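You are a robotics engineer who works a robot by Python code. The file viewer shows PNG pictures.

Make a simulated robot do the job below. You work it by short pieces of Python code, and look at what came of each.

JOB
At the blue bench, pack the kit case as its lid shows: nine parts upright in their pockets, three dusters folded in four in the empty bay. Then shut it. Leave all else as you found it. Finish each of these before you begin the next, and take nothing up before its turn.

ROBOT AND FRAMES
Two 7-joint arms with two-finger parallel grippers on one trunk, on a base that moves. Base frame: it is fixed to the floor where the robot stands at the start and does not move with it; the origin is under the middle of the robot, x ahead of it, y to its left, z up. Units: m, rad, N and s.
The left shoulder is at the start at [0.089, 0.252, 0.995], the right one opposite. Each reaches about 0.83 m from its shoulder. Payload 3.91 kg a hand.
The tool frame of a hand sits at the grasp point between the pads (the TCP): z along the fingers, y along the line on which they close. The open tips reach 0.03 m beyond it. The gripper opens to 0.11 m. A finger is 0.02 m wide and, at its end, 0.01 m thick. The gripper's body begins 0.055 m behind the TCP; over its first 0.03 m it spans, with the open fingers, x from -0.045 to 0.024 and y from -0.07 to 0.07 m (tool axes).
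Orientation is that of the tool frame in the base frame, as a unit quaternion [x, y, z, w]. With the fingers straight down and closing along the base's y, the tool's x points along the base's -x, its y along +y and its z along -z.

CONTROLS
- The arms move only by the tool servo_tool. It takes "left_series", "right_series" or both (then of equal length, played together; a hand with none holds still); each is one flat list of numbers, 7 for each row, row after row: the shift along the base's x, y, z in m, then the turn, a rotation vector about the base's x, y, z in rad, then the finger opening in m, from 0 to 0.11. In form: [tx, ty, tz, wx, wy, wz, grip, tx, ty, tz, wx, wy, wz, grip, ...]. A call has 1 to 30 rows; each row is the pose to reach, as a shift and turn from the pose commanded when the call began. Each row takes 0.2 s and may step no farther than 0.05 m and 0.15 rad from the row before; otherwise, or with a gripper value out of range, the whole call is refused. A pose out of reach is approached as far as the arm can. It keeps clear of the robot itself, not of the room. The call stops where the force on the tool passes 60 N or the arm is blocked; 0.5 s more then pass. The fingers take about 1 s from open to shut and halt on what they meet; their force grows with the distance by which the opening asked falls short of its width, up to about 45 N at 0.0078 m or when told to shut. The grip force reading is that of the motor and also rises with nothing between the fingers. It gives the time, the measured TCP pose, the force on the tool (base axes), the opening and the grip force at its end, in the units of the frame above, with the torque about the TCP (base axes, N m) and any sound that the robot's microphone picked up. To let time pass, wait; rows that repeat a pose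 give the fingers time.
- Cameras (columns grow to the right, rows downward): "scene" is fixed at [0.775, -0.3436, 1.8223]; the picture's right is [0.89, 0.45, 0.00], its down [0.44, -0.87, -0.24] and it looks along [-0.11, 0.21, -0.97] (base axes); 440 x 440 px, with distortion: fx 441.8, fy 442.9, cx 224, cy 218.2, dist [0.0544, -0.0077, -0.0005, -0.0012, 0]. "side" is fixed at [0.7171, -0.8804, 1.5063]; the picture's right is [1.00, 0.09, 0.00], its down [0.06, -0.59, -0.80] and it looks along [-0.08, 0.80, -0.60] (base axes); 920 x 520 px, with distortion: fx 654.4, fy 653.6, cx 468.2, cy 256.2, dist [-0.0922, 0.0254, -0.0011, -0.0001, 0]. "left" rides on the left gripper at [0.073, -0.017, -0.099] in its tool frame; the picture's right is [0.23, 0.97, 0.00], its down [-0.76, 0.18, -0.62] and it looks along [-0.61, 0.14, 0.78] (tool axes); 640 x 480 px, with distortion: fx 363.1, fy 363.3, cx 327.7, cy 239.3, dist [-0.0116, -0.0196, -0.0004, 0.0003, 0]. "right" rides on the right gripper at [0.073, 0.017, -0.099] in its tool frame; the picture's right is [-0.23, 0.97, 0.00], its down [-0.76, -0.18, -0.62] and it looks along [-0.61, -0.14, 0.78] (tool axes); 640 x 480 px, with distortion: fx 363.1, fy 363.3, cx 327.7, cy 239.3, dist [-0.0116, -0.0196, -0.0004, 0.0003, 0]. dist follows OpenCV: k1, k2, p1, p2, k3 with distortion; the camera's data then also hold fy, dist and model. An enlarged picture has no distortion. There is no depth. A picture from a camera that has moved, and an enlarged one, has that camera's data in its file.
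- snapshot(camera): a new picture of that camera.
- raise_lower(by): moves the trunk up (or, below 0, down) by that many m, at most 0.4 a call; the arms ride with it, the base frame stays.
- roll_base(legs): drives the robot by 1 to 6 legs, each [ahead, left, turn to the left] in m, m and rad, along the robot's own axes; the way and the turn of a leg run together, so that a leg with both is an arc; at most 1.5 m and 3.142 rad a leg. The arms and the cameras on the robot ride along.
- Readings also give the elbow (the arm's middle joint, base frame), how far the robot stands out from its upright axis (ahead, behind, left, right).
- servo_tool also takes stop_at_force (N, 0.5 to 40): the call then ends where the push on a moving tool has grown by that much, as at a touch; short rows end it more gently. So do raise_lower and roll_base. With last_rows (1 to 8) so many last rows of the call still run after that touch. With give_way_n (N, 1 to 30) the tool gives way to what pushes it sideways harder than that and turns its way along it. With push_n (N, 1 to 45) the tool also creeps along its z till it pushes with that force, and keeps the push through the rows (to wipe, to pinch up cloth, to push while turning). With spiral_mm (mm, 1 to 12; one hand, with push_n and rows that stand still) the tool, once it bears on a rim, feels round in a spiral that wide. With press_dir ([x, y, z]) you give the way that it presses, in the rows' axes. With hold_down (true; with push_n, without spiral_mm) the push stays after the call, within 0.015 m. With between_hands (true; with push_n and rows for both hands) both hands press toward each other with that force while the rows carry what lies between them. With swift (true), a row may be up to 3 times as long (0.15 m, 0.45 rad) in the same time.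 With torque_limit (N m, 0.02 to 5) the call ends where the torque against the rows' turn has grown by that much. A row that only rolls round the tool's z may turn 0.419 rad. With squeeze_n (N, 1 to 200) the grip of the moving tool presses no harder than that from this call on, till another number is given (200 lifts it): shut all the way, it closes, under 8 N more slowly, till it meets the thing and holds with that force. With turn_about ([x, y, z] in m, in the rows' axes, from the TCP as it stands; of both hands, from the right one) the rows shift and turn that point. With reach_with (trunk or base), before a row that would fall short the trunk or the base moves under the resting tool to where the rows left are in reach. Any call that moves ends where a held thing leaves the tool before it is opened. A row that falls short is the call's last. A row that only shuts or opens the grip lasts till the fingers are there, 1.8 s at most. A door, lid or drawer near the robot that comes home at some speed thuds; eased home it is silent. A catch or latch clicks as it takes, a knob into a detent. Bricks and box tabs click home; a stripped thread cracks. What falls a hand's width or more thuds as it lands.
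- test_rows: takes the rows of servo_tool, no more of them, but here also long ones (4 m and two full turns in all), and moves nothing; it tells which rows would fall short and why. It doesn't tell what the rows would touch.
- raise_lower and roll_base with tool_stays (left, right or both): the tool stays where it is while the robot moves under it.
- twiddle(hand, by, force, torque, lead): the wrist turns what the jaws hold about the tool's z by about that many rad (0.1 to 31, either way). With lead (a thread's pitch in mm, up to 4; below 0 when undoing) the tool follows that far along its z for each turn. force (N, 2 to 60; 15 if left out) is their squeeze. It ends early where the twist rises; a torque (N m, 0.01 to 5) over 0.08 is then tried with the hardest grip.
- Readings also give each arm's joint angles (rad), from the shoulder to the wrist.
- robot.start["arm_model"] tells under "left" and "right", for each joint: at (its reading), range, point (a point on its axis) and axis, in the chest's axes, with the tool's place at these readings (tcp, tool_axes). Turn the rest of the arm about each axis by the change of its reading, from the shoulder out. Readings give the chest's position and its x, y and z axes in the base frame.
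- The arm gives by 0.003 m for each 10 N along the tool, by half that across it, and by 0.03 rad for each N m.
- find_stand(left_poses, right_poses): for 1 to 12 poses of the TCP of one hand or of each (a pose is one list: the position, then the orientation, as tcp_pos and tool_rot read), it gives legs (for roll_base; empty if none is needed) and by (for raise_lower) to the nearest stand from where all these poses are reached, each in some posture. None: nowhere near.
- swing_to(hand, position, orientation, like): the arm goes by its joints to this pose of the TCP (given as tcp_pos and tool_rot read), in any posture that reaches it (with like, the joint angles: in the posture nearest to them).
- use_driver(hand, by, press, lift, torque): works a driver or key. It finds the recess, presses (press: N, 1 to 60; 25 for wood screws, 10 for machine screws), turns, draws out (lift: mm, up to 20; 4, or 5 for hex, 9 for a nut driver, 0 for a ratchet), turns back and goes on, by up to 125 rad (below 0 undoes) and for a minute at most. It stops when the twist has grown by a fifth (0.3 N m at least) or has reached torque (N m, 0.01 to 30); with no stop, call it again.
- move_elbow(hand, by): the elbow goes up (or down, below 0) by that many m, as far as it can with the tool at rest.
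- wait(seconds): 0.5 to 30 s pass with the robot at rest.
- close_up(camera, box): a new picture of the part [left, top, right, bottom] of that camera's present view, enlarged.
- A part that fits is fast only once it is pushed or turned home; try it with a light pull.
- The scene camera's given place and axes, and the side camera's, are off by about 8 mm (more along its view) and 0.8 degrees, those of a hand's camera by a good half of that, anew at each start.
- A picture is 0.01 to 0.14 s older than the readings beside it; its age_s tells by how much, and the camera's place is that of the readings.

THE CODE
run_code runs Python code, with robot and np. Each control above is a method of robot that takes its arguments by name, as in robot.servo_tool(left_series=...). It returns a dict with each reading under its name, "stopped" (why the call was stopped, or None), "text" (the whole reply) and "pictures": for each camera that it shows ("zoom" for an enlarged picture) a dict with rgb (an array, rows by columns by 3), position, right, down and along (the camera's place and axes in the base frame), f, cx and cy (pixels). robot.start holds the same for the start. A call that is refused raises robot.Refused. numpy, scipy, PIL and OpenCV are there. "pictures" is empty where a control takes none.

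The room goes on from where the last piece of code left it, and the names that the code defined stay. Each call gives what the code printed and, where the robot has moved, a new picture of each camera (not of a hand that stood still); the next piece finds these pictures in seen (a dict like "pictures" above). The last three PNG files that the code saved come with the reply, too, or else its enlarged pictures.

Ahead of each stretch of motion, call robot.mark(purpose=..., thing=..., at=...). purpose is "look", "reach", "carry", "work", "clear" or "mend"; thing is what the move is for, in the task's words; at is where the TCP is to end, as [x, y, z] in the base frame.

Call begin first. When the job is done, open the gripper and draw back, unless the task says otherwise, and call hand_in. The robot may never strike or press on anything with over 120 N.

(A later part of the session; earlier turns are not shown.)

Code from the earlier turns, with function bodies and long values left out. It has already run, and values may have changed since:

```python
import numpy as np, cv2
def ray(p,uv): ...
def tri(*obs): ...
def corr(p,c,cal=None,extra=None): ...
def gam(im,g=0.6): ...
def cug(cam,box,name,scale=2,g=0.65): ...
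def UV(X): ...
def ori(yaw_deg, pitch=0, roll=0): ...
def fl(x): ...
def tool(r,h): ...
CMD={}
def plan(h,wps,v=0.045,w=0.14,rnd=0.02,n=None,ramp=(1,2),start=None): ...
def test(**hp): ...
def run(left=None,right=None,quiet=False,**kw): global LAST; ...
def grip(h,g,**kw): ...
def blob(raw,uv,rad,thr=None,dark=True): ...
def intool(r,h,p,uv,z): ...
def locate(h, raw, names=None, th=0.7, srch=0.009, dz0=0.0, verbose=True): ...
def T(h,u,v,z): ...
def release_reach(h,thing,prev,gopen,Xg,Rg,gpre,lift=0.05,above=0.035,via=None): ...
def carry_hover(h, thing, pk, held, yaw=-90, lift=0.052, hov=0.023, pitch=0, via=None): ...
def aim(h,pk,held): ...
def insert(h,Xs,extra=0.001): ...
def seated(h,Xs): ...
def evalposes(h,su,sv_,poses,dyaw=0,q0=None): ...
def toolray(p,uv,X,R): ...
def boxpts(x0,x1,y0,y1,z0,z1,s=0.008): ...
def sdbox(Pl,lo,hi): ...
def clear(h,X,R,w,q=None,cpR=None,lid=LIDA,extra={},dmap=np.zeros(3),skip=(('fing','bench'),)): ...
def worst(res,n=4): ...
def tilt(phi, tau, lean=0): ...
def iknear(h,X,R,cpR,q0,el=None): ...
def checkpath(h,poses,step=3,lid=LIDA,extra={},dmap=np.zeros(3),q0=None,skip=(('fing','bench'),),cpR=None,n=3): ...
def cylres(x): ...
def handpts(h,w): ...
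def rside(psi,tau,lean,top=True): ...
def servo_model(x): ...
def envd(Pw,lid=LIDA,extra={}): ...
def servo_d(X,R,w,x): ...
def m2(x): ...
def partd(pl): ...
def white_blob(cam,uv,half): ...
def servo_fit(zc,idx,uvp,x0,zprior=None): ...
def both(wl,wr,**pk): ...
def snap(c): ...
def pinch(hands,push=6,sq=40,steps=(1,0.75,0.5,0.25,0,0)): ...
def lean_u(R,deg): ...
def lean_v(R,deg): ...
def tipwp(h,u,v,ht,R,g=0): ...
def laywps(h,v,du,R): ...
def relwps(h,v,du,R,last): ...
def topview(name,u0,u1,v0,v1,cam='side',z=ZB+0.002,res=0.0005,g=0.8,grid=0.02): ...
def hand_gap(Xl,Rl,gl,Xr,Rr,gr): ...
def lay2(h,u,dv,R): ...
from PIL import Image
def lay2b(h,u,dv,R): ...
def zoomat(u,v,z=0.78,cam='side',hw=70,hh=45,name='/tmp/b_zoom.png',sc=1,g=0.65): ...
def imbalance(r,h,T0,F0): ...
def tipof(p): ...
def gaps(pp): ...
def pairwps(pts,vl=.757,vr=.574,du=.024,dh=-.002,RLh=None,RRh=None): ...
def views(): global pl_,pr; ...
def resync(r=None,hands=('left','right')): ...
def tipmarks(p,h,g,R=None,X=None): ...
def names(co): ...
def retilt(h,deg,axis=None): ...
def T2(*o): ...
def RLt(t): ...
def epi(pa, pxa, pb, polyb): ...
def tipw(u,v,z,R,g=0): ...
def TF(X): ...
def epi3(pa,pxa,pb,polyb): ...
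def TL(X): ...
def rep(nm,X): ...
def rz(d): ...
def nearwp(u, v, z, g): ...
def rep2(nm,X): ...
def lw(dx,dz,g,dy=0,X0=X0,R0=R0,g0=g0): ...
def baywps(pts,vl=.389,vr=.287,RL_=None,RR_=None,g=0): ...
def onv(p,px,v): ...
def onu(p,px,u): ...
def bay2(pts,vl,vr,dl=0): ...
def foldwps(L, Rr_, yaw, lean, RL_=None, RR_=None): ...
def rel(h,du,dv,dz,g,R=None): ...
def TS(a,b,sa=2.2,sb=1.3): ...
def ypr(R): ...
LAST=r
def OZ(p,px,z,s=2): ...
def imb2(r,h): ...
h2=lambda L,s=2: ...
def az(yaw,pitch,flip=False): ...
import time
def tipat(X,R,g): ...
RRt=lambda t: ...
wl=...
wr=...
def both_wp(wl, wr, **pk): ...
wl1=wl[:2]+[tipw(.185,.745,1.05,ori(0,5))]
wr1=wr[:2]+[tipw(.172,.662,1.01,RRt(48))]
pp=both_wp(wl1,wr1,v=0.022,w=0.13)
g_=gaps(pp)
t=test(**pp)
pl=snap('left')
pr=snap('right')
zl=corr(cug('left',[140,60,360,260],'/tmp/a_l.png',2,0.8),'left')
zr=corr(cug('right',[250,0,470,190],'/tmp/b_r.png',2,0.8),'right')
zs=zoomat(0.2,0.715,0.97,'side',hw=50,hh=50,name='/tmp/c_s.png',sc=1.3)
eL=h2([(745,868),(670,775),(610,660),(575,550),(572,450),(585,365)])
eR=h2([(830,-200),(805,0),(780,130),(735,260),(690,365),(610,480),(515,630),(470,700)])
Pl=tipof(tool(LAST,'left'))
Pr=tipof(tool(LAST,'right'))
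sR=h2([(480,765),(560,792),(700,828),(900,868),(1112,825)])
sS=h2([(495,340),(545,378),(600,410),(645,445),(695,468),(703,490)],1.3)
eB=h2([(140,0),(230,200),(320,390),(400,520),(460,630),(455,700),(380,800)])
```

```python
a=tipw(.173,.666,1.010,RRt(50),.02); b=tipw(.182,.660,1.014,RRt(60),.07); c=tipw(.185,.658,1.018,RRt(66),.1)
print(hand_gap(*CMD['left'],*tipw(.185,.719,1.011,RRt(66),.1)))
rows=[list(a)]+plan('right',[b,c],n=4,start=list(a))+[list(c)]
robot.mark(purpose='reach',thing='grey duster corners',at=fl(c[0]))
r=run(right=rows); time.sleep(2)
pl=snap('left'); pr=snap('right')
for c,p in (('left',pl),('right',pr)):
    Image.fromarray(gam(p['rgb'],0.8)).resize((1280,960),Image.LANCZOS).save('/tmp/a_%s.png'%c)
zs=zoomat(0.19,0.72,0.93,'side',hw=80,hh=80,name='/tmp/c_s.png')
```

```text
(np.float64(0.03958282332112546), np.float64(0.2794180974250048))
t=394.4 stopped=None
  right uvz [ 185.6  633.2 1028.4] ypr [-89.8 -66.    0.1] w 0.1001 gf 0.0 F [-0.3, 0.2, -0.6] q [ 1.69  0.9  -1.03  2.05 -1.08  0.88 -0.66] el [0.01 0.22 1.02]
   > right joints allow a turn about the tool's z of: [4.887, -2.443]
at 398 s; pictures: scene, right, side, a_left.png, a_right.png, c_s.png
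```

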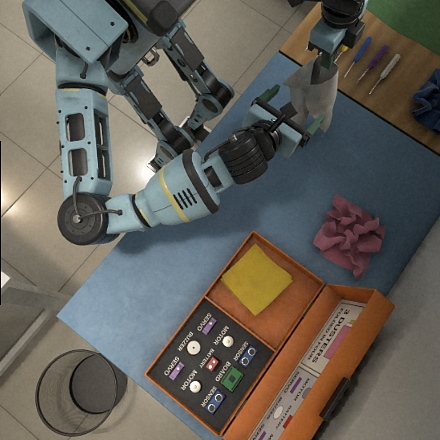

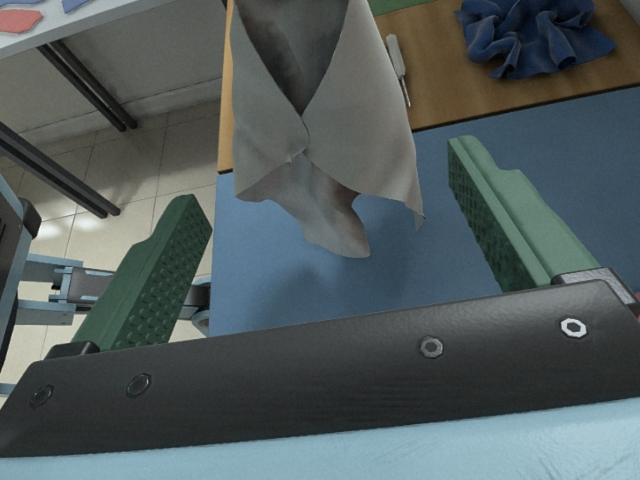

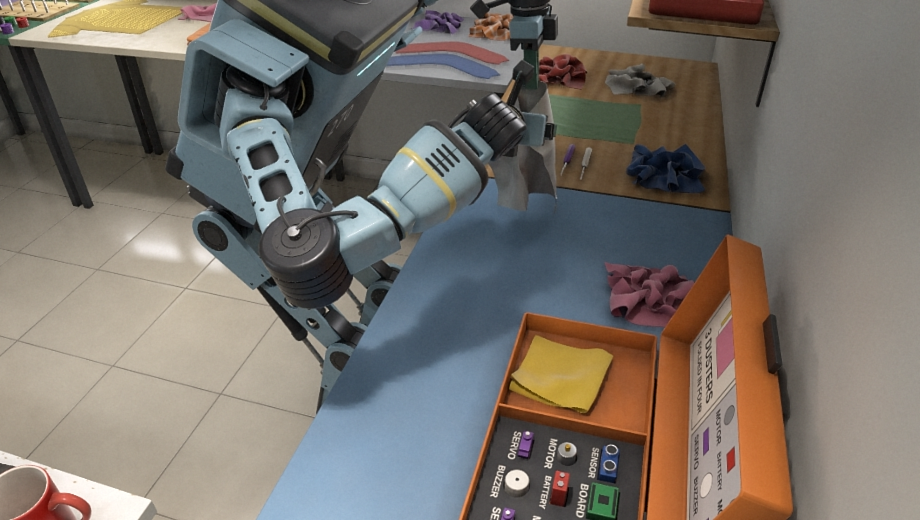

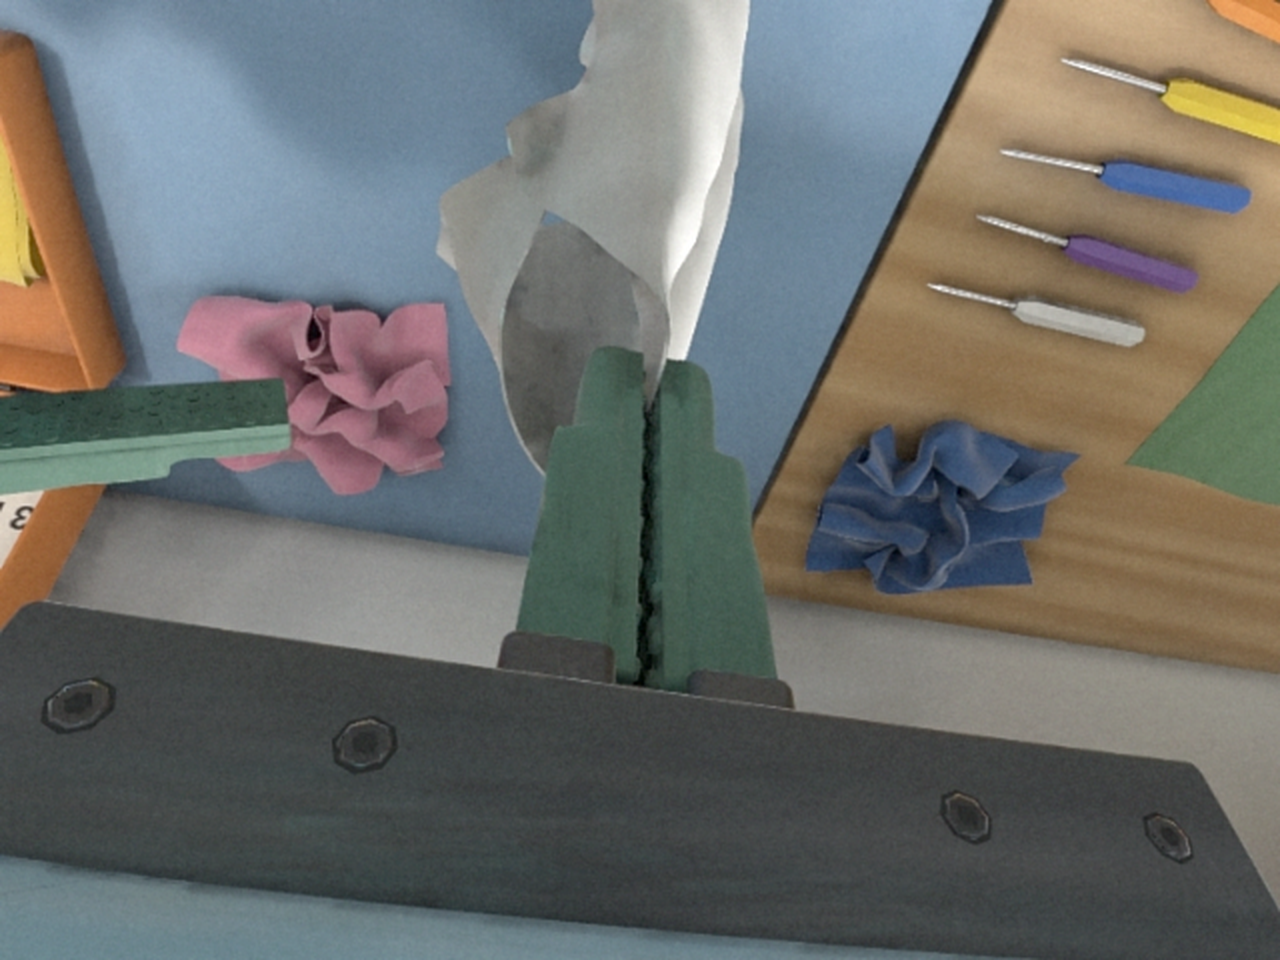

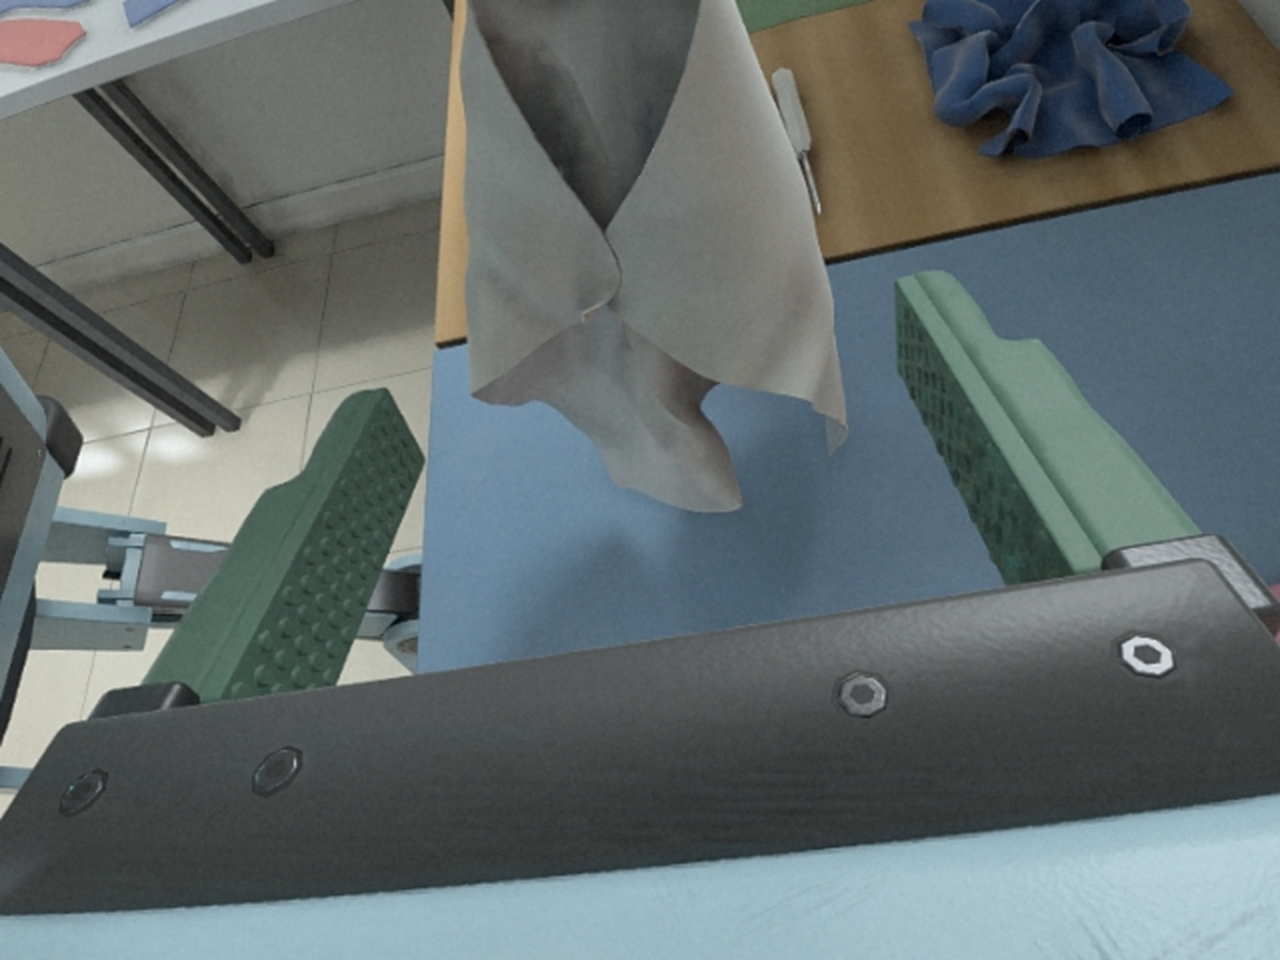

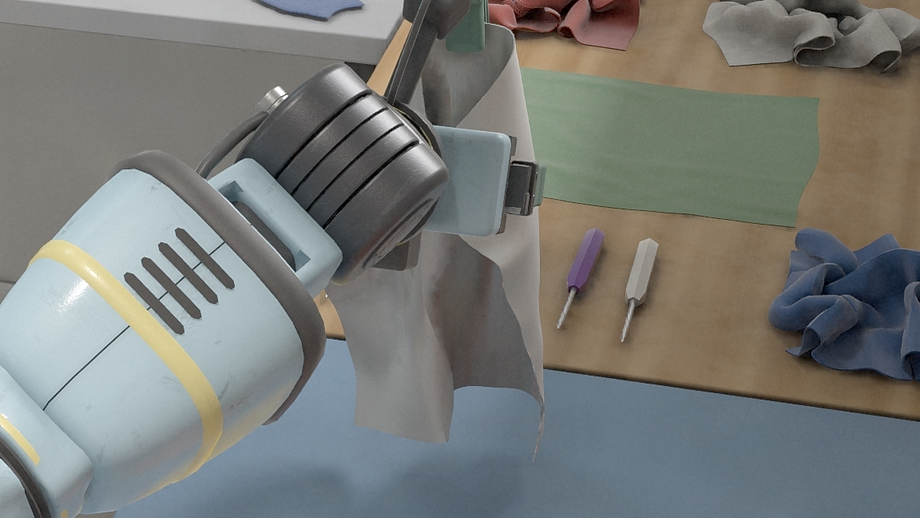

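```python
wl=[tipw(.187,.735,1.02,ori(0,5)),tipw(.19,.69,.975,ori(0,5)),tipw(.195,.59,.89,ori(0,5))]
wr=[tipw(.187,.648,.985,RRt(66),.1),tipw(.188,.60,.935,RRt(66),.1),tipw(.19,.50,.85,RRt(64),.1)]
pp=both_wp(wl,wr,v=0.02,w=0.13)
g_=gaps(pp); print(len(pp['left']),g_); t=test(**pp); assert 'every row' in t
checkpath('left',pp['left'],step=40); checkpath('right',pp['right'],step=40)
robot.mark(purpose='work',thing='grey duster',at=fl(wl[-1][0]))
r=run(**pp); time.sleep(1)
pl=snap('left'); pr=snap('right')
for c,p in (('left',pl),('right',pr)):
    Image.fromarray(gam(p['rgb'],0.8)).resize((1280,960),Image.LANCZOS).save('/tmp/a_%s.png'%c)
zs=zoomat(0.19,0.62,0.82,'side',hw=80,hh=60,name='/tmp/c_s.png')
```

```text
13 [(86, 93), (87, 93), (88, 95), (89, 96), (90, 97), (90, 98), (90, 98), (90, 98), (90, 98), (90, 98), (89, 98), (89, 98), (89, 98)]
0 [ 183.  741. 1065.] e0.000 m0.42 el [0.1  1.04 1.23] [('fore-shelf', 133), ('elbow-shelf', 144), ('body-shelf', 145)]
12 [193. 590. 916.] e0.000 m0.26 el [0.13 0.89 1.15] [('elbow-shelf', 135), ('upper-shelf', 144), ('fore-shelf', 148)]
0 [ 186.  630. 1016.] e0.000 m0.46 el [0.01 0.22 1.01] [('elbow-bench', 185), ('upper-bench', 190), ('fore-bench', 216)]
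12 [190. 476. 862.] e0.000 m0.71 el [-0.08  0.17  0.99] [('body-case', 57), ('fing-case', 59), ('body-bench', 78)]
t=401.5 stopped=None
  left uvz [192.9 590.1 915.5] ypr [-0.2  5.1  0. ] w 0.0018 gf 45.1 F [0.2, 0.0, -0.4] q [ 2.3  -0.14 -1.78  1.39 -1.42  1.38 -1.63] el [0.12 0.89 1.16]
  right uvz [189.9 475.6 861.3] ypr [-90.4 -64.2  -0.4] w 0.1001 gf 0.1 F [-0.3, 0.2, 0.0] q [ 1.25  1.16 -0.96  1.8  -0.81  1.03 -1.42] el [-0.08  0.17  0.99]
   > left joints allow a turn about the tool's z of: [1.396, -2.618] | right joints allow a turn about the tool's z of: [4.712, -1.745]
at 403 s; pictures: scene, right, left, side, a_left.png, a_right.png, c_s.png
```

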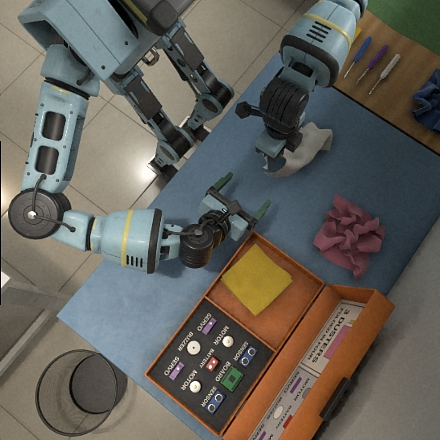

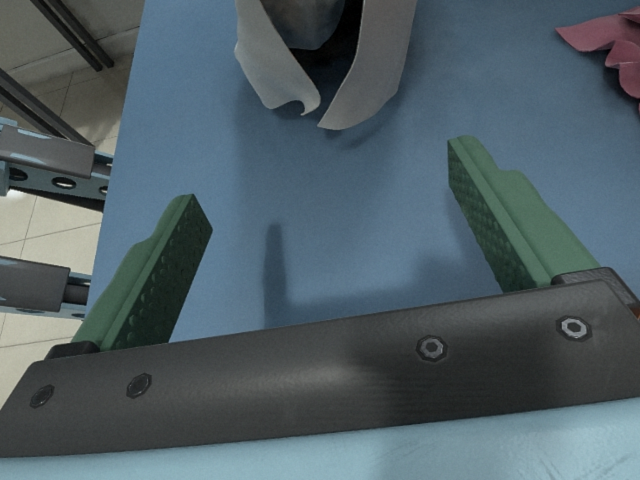

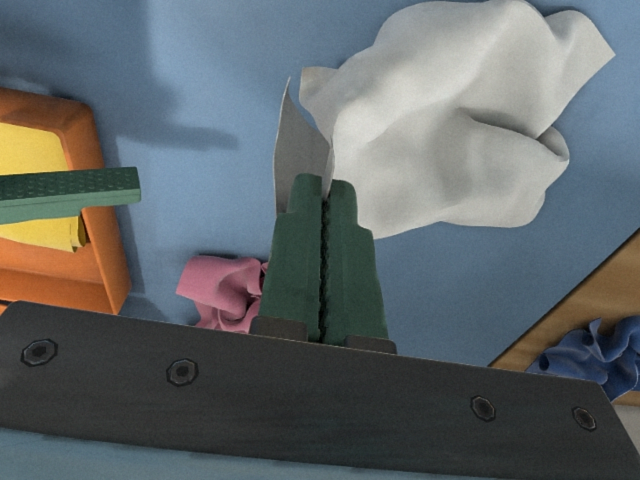

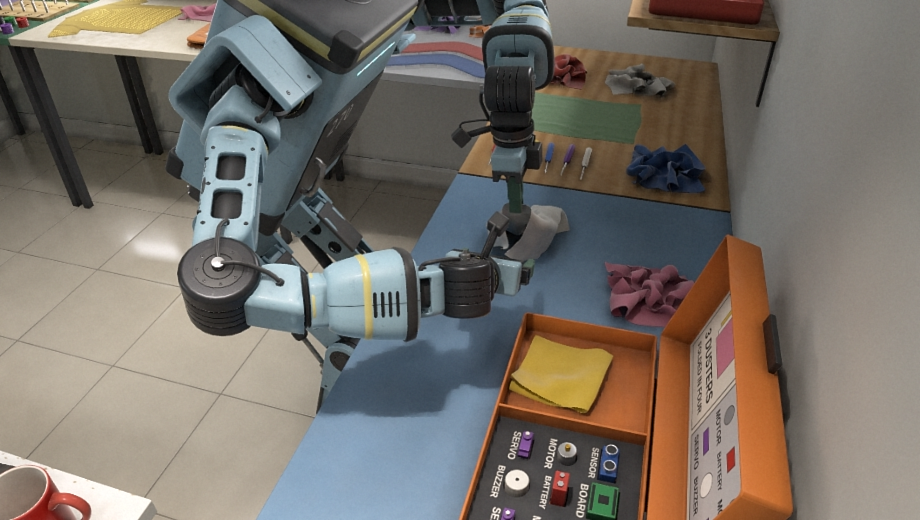

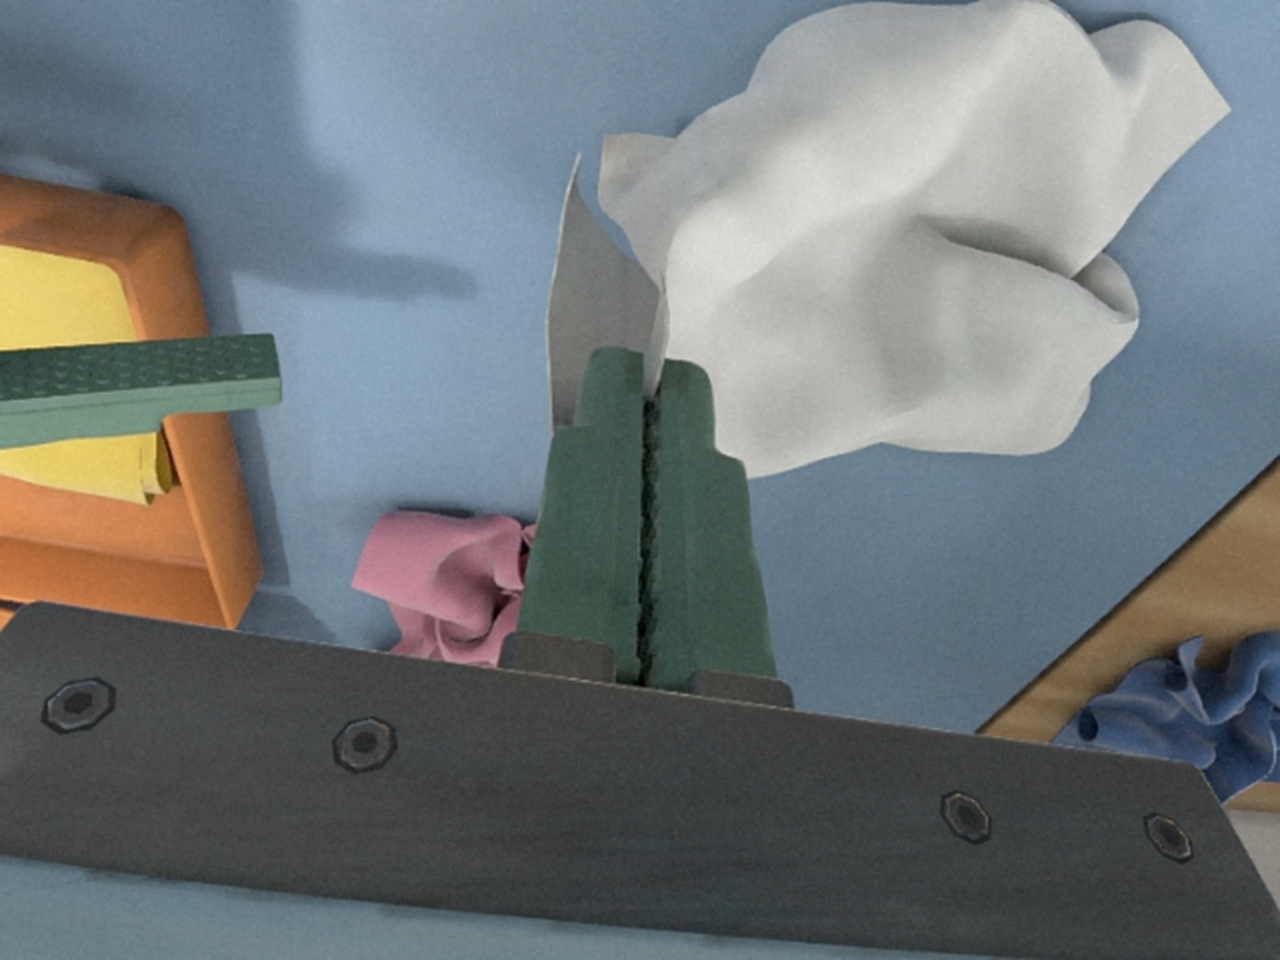

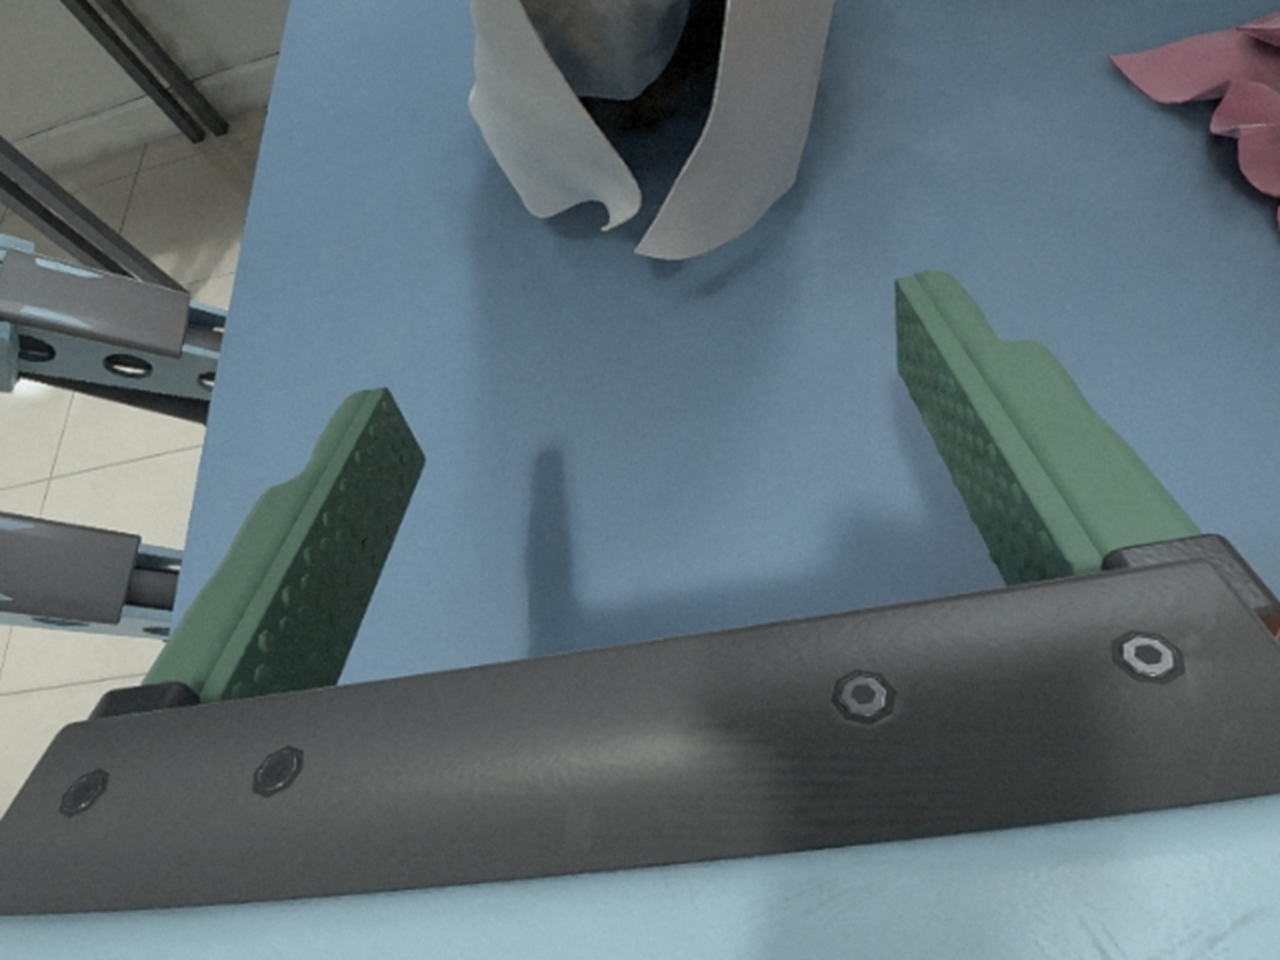

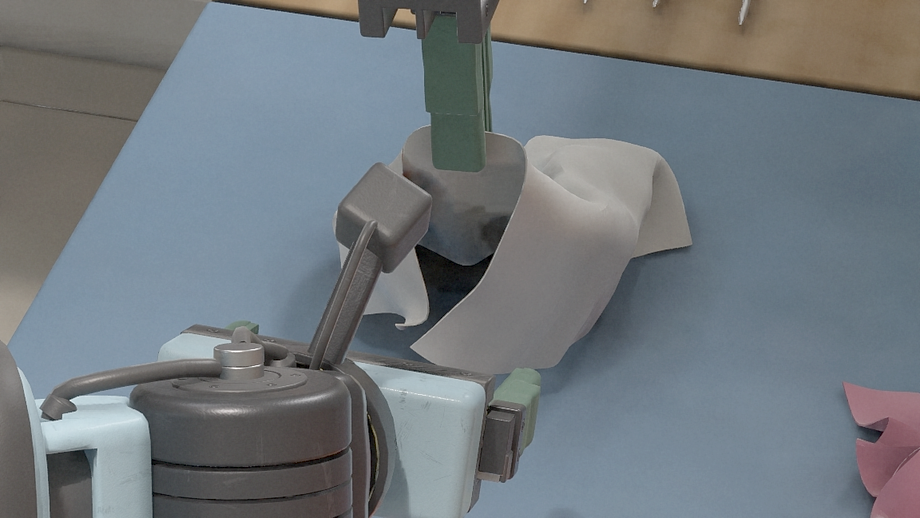

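```python
zl=corr(cug('left',[240,50,380,220],'/tmp/a_l.png',2,0.8),'left')
zr=corr(cug('right',[225,0,425,145],'/tmp/b_r.png',2,0.8),'right')
zs=zoomat(0.195,0.59,0.835,'side',hw=36,hh=30,name='/tmp/c_s.png',sc=1.3)
```

```text
at 403 s; pictures: a_l.png, b_r.png, c_s.png
```

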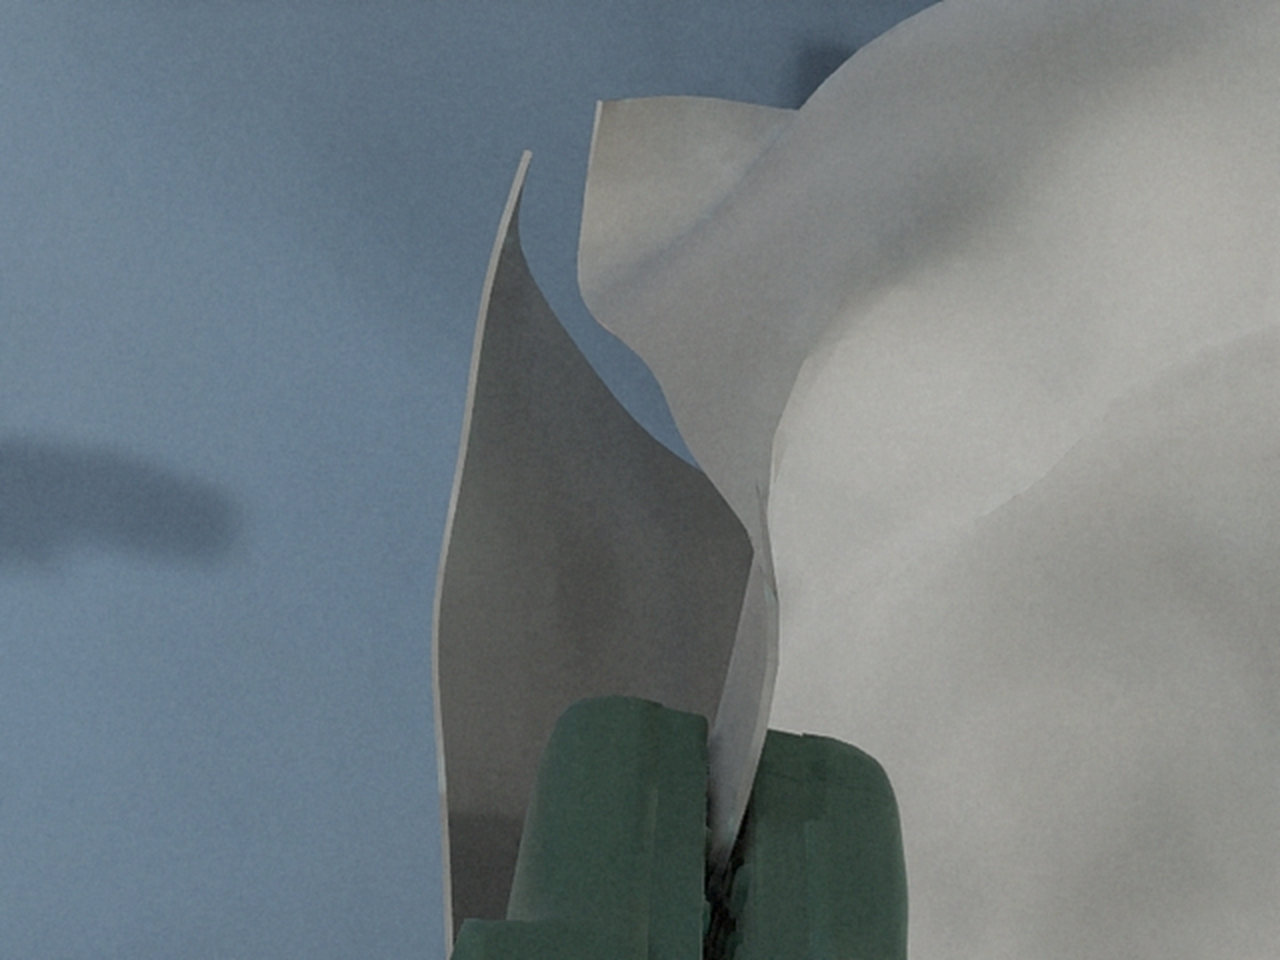

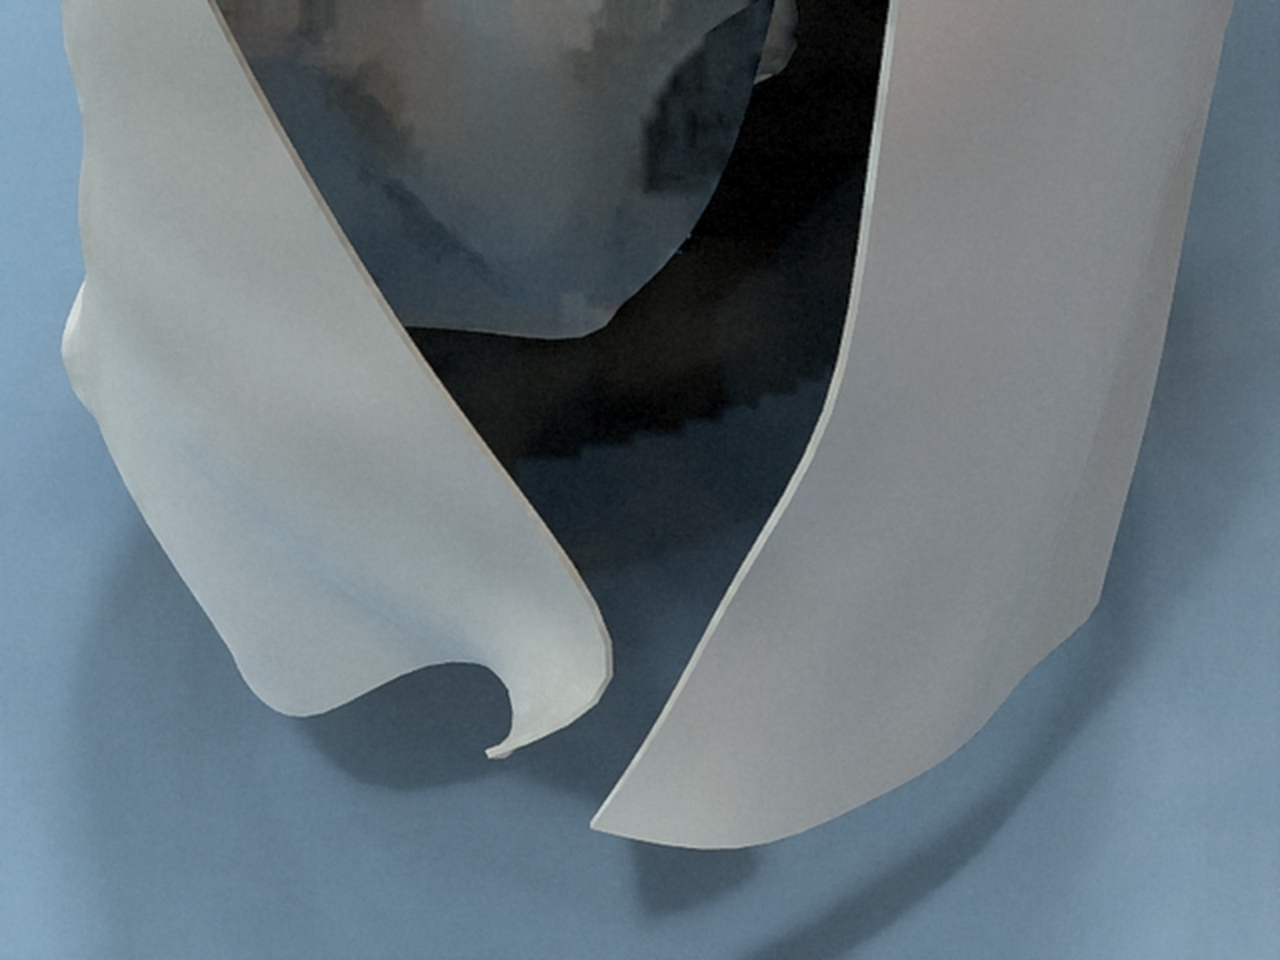

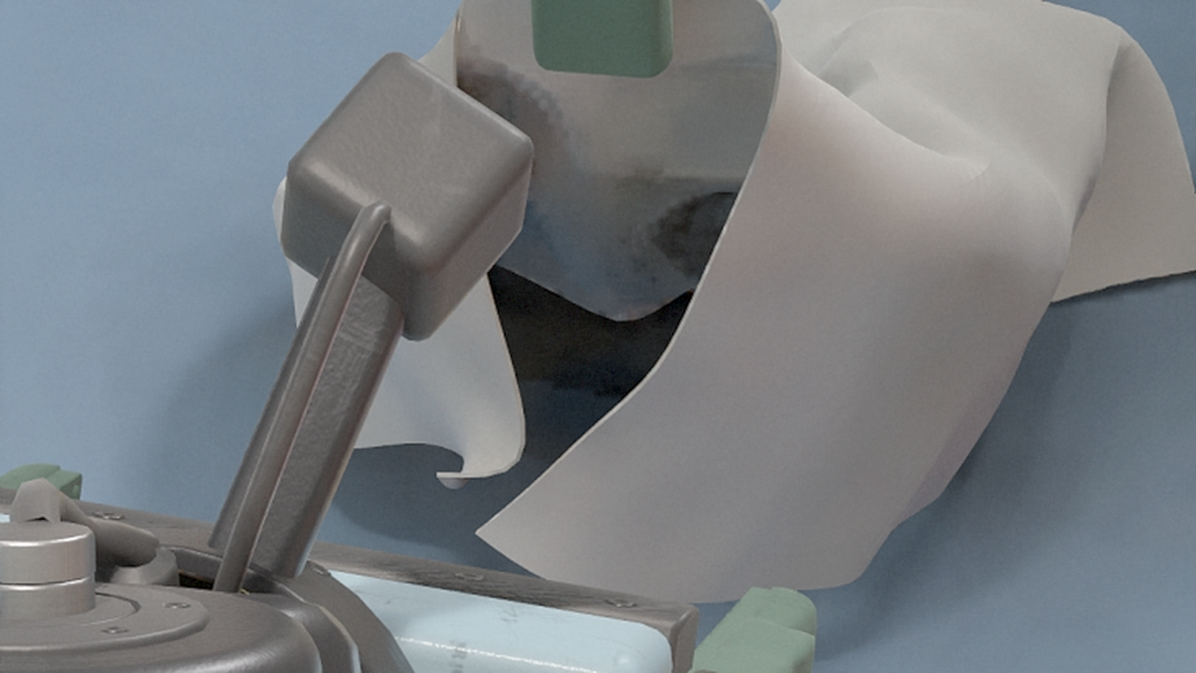

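```python
Pl=tipof(tool(LAST,'left'))
def pr3(nm,X): print(nm,np.round(UV(X)*1000),round(1000*np.linalg.norm(X-Pl)))
X,e=tri((zl,(264,76)),(zr,(296,412.5))); pr3('A',X); print(e)
X,e=tri((zl,(299.5,51)),(zr,(244,376))); pr3('B',X); print(e)
tA=h2([(592,825),(670,700),(740,572),(805,460),(843,350),(865,220),(890,0)])
for p in h2([(500,240),(478,350),(458,480),(437,610),(440,770),(450,940)]): pr3('A top',epi3(zl,p,zr,tA))
sA=h2([(592,825),(680,848),(760,845),(860,805),(970,738),(1030,668),(1098,605)])
for p in h2([(520,240),(560,320),(620,400),(700,468)]): pr3('A side',epi3(zl,p,zr,sA))
sAs=h2([(476,533),(540,575),(680,602),(790,592),(860,575),(895,525),(945,490)],1.3)
for p in sA[1:]: pr3('A side2',epi3(zr,p,zs,sAs))
tB=h2([(488,752),(560,730),(605,685),(605,620),(545,525),(470,425),(400,325),(300,165),(213,0)])
for p in h2([(590,180),(578,270),(600,320),(650,370),(700,465),(750,540)]): pr3('B top',epi3(zl,p,zr,tB))
sB=h2([(488,752),(512,735),(508,685),(470,660),(410,672),(340,708),(290,715),(245,680),(170,560),(100,420)])
for p in h2([(660,97),(720,98),(795,108)]): pr3('B side',epi3(zl,p,zr,sB))
```

```text
A [184. 568. 808.] 85
[0.0019, 0.0019]
B [176. 574. 814.] 80
[0.0019, 0.0019]
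A top [188. 566. 814.] 79
A top [195. 566. 823.] 71
A top [203. 566. 833.] 61
A top [210. 567. 843.] 54
A top [217. 570. 857.] 44
A top [222. 573. 873.] 36
A side [191. 568. 805.] 87
A side [202. 573. 797.] 94
A side [212. 581. 791.] 100
A side [221. 592. 784.] 108
A side2 [192. 569. 803.] 89
A side2 [200. 563. 807.] 87
A side2 [210. 572. 800.] 92
A side2 [221. 581. 796.] 98
A side2 [229. 596. 787.] 108
A side2 [237. 603. 787.] 111
B top [180. 573. 816.] 77
B top [187. 574. 818.] 74
B top [190. 577. 821.] 70
B top [185. 581. 839.] 52
B top [177. 585. 870.] 27
B top [177. 588. 876.] 23
B side [170. 578. 821.] 74
B side [170. 583. 817.] 77
B side [175. 591. 799.] 93
at 403 s; pictures: none, as the robot has not moved
```

```python
wr=[tipw(.194,.55,.872,RRt(76),.085),tipw(.195,.599,.880,RRt(80),.085)]
pr_=plan('right',wr,v=0.018,w=0.1)
print(len(pr_),[int(1000*hand_gap(*CMD['left'],*p)[0]) for p in pr_], hand_gap(*CMD['left'],*tipw(.194,.599,.880,RRt(80),.032)),hand_gap(*CMD['left'],*tipw(.194,.573,.873,RRt(80),.008)))
t=test(right=pr_); assert 'every row' in t
checkpath('right',pr_,step=3)
robot.mark(purpose='reach',thing='grey duster corners',at=fl(wr[-1][0]))
r=run(right=pr_)
pl=snap('left'); pr=snap('right')
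for c,p in (('left',pl),('right',pr)):
    Image.fromarray(gam(p['rgb'],0.8)).resize((1280,960),Image.LANCZOS).save('/tmp/a_%s.png'%c)
```

```text
7 [78, 62, 47, 36, 32, 32, 30] (np.float64(0.005287568109009125), np.float64(0.2779444063032987)) (np.float64(0.008526784206205982), np.float64(0.30202260188804375))
0 [191. 487. 865.] e0.000 m0.71 el [-0.08  0.17  0.98] [('body-case', 57), ('fing-case', 67), ('body-bench', 78)]
3 [194. 536. 880.] e0.000 m0.71 el [-0.07  0.19  0.96] [('body-case', 60), ('wrist-case', 80), ('body-bench', 80)]
6 [195. 573. 885.] e0.000 m0.68 el [-0.05  0.21  0.94] [('body-case', 68), ('wrist-case', 75), ('body-bench', 81)]
t=404.4 stopped=None
  right uvz [194.9 571.9 883.9] ypr [-90.3 -79.9  -0.5] w 0.0851 gf 0.0 F [-0.4, 0.0, -0.2] q [ 1.21  0.96 -0.95  1.83 -0.69  0.87 -1.46] el [-0.05  0.2   0.94]
   > right joints allow a turn about the tool's z of: [5.411, -1.745]
at 405 s; pictures: scene, right, side, a_left.png, a_right.png
```

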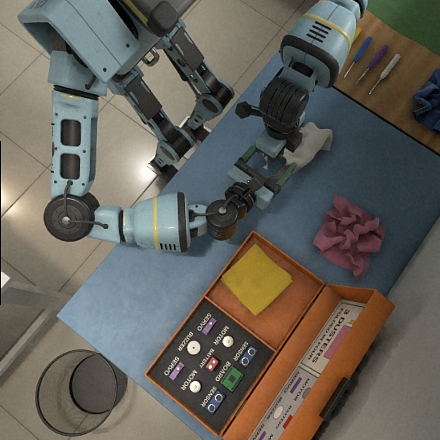

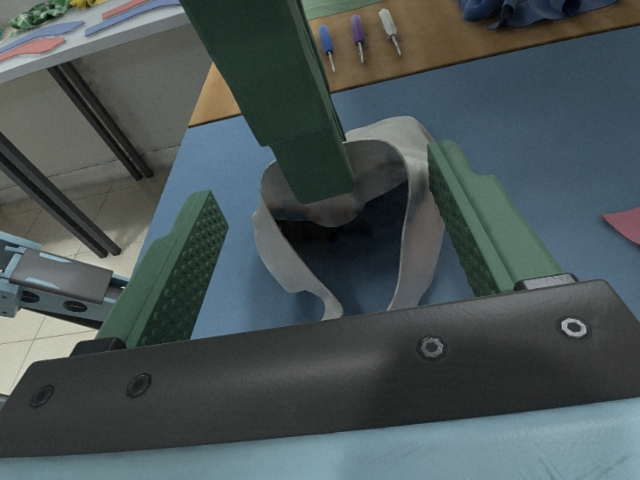

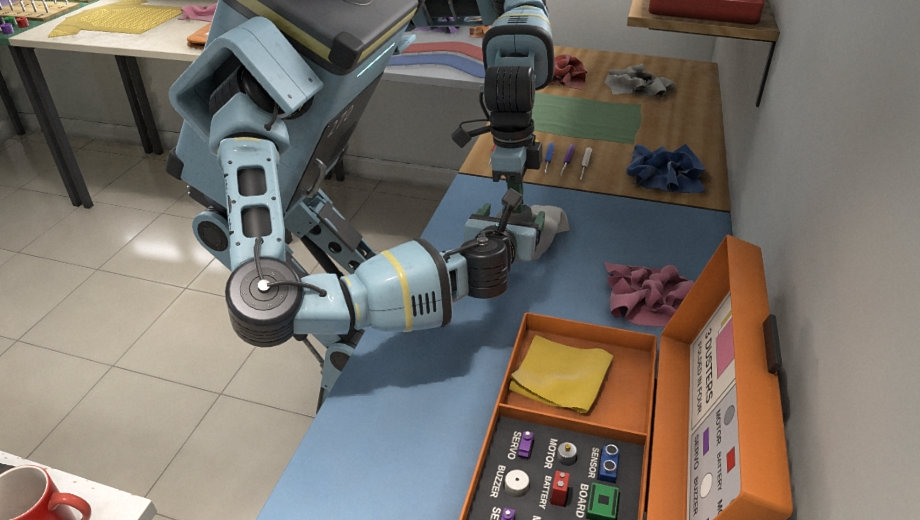

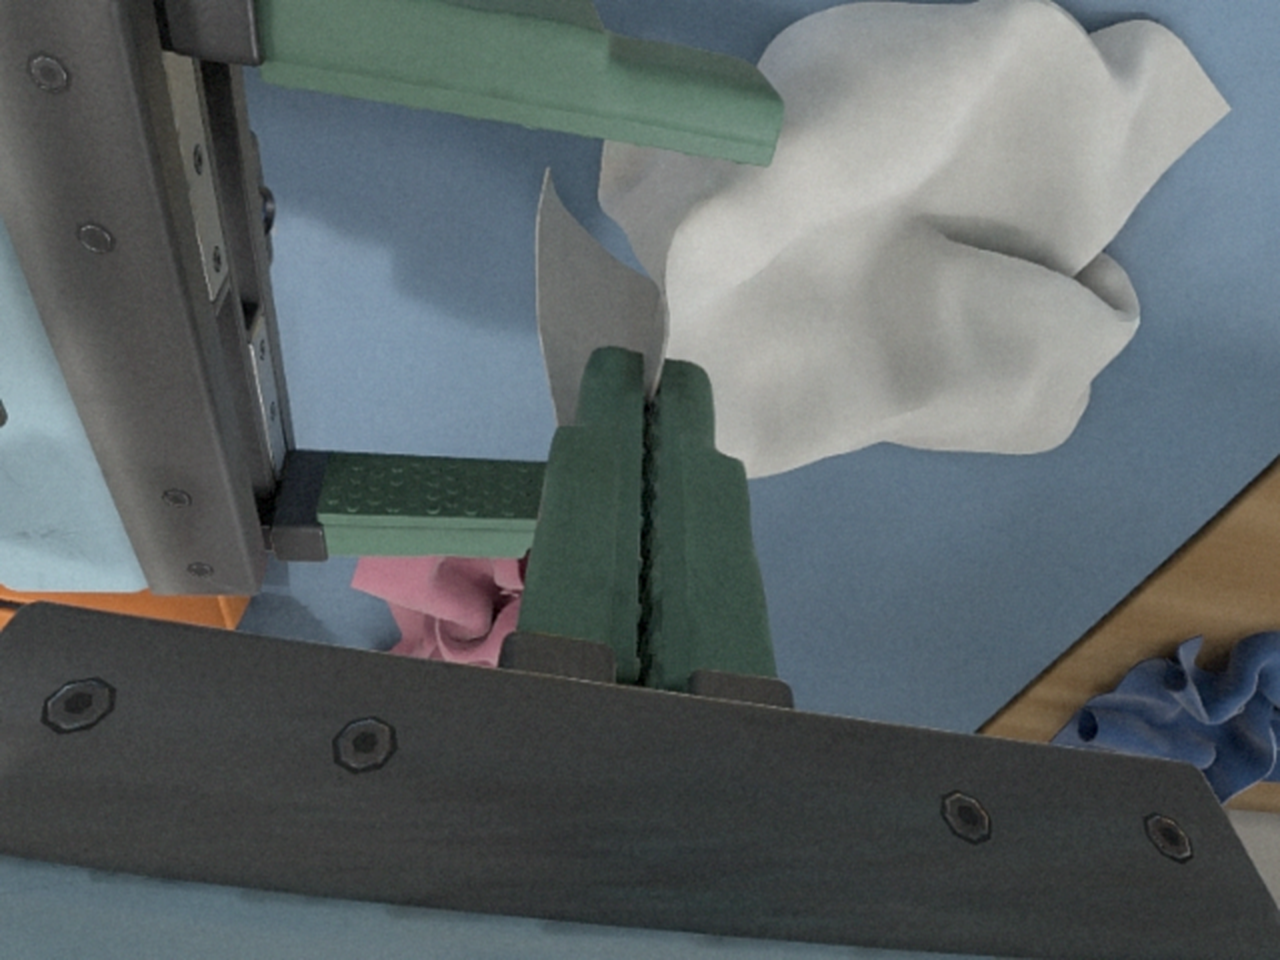

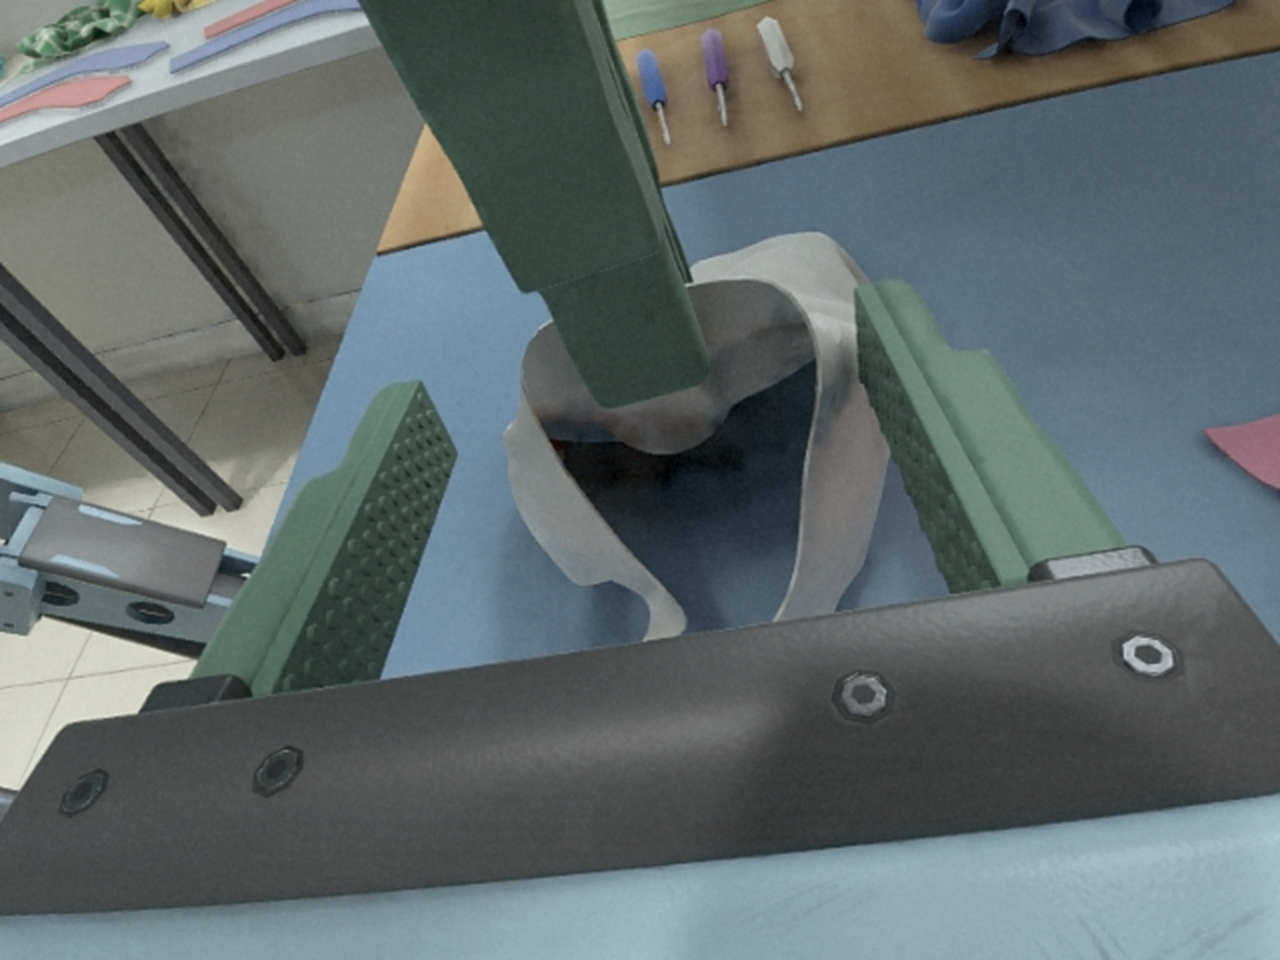

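```python
Xr,Rr=tool(LAST,'right'); Xl,Rl=tool(LAST,'left')
print('near tip corner seen',TF(tri((pl,(772/2,165/2)),(pr,(418/2,383/2)))[0]))
for px in ((600,405),(705,378)):
    o,dv=ray(pr,(px[0]/2,px[1]/2)); ol=TL(o); vl=Rl.inv().apply(dv); t=(26.5-ol[2])/vl[2]; print(np.round(ol+t*vl,1))
X,R,g=CMD['right']
r=run(right=[[X,R,.065],[X,R,.048],[X,R,.036]])
pl=snap('left'); pr=snap('right')
for c,p in (('left',pl),('right',pr)):
    Image.fromarray(gam(p['rgb'],0.8)).resize((1280,960),Image.LANCZOS).save('/tmp/a_%s.png'%c)
```

```text
near tip corner seen [  5.8 -46.4  28.9]
[ 5.8 -9.6 26.5]
[-13.2  -9.8  26.5]
t=406.7 stopped=None
  right uvz [194.8 572.3 884. ] ypr [-90.3 -79.8  -0.4] w 0.0350 gf 3.2 F [0.3, 0.5, -1.1] q [ 1.21  0.96 -0.95  1.83 -0.7   0.86 -1.46] el [-0.05  0.2   0.94]
   > right joints allow a turn about the tool's z of: [5.411, -1.745]
at 408 s; pictures: scene, right, side, a_left.png, a_right.png
```

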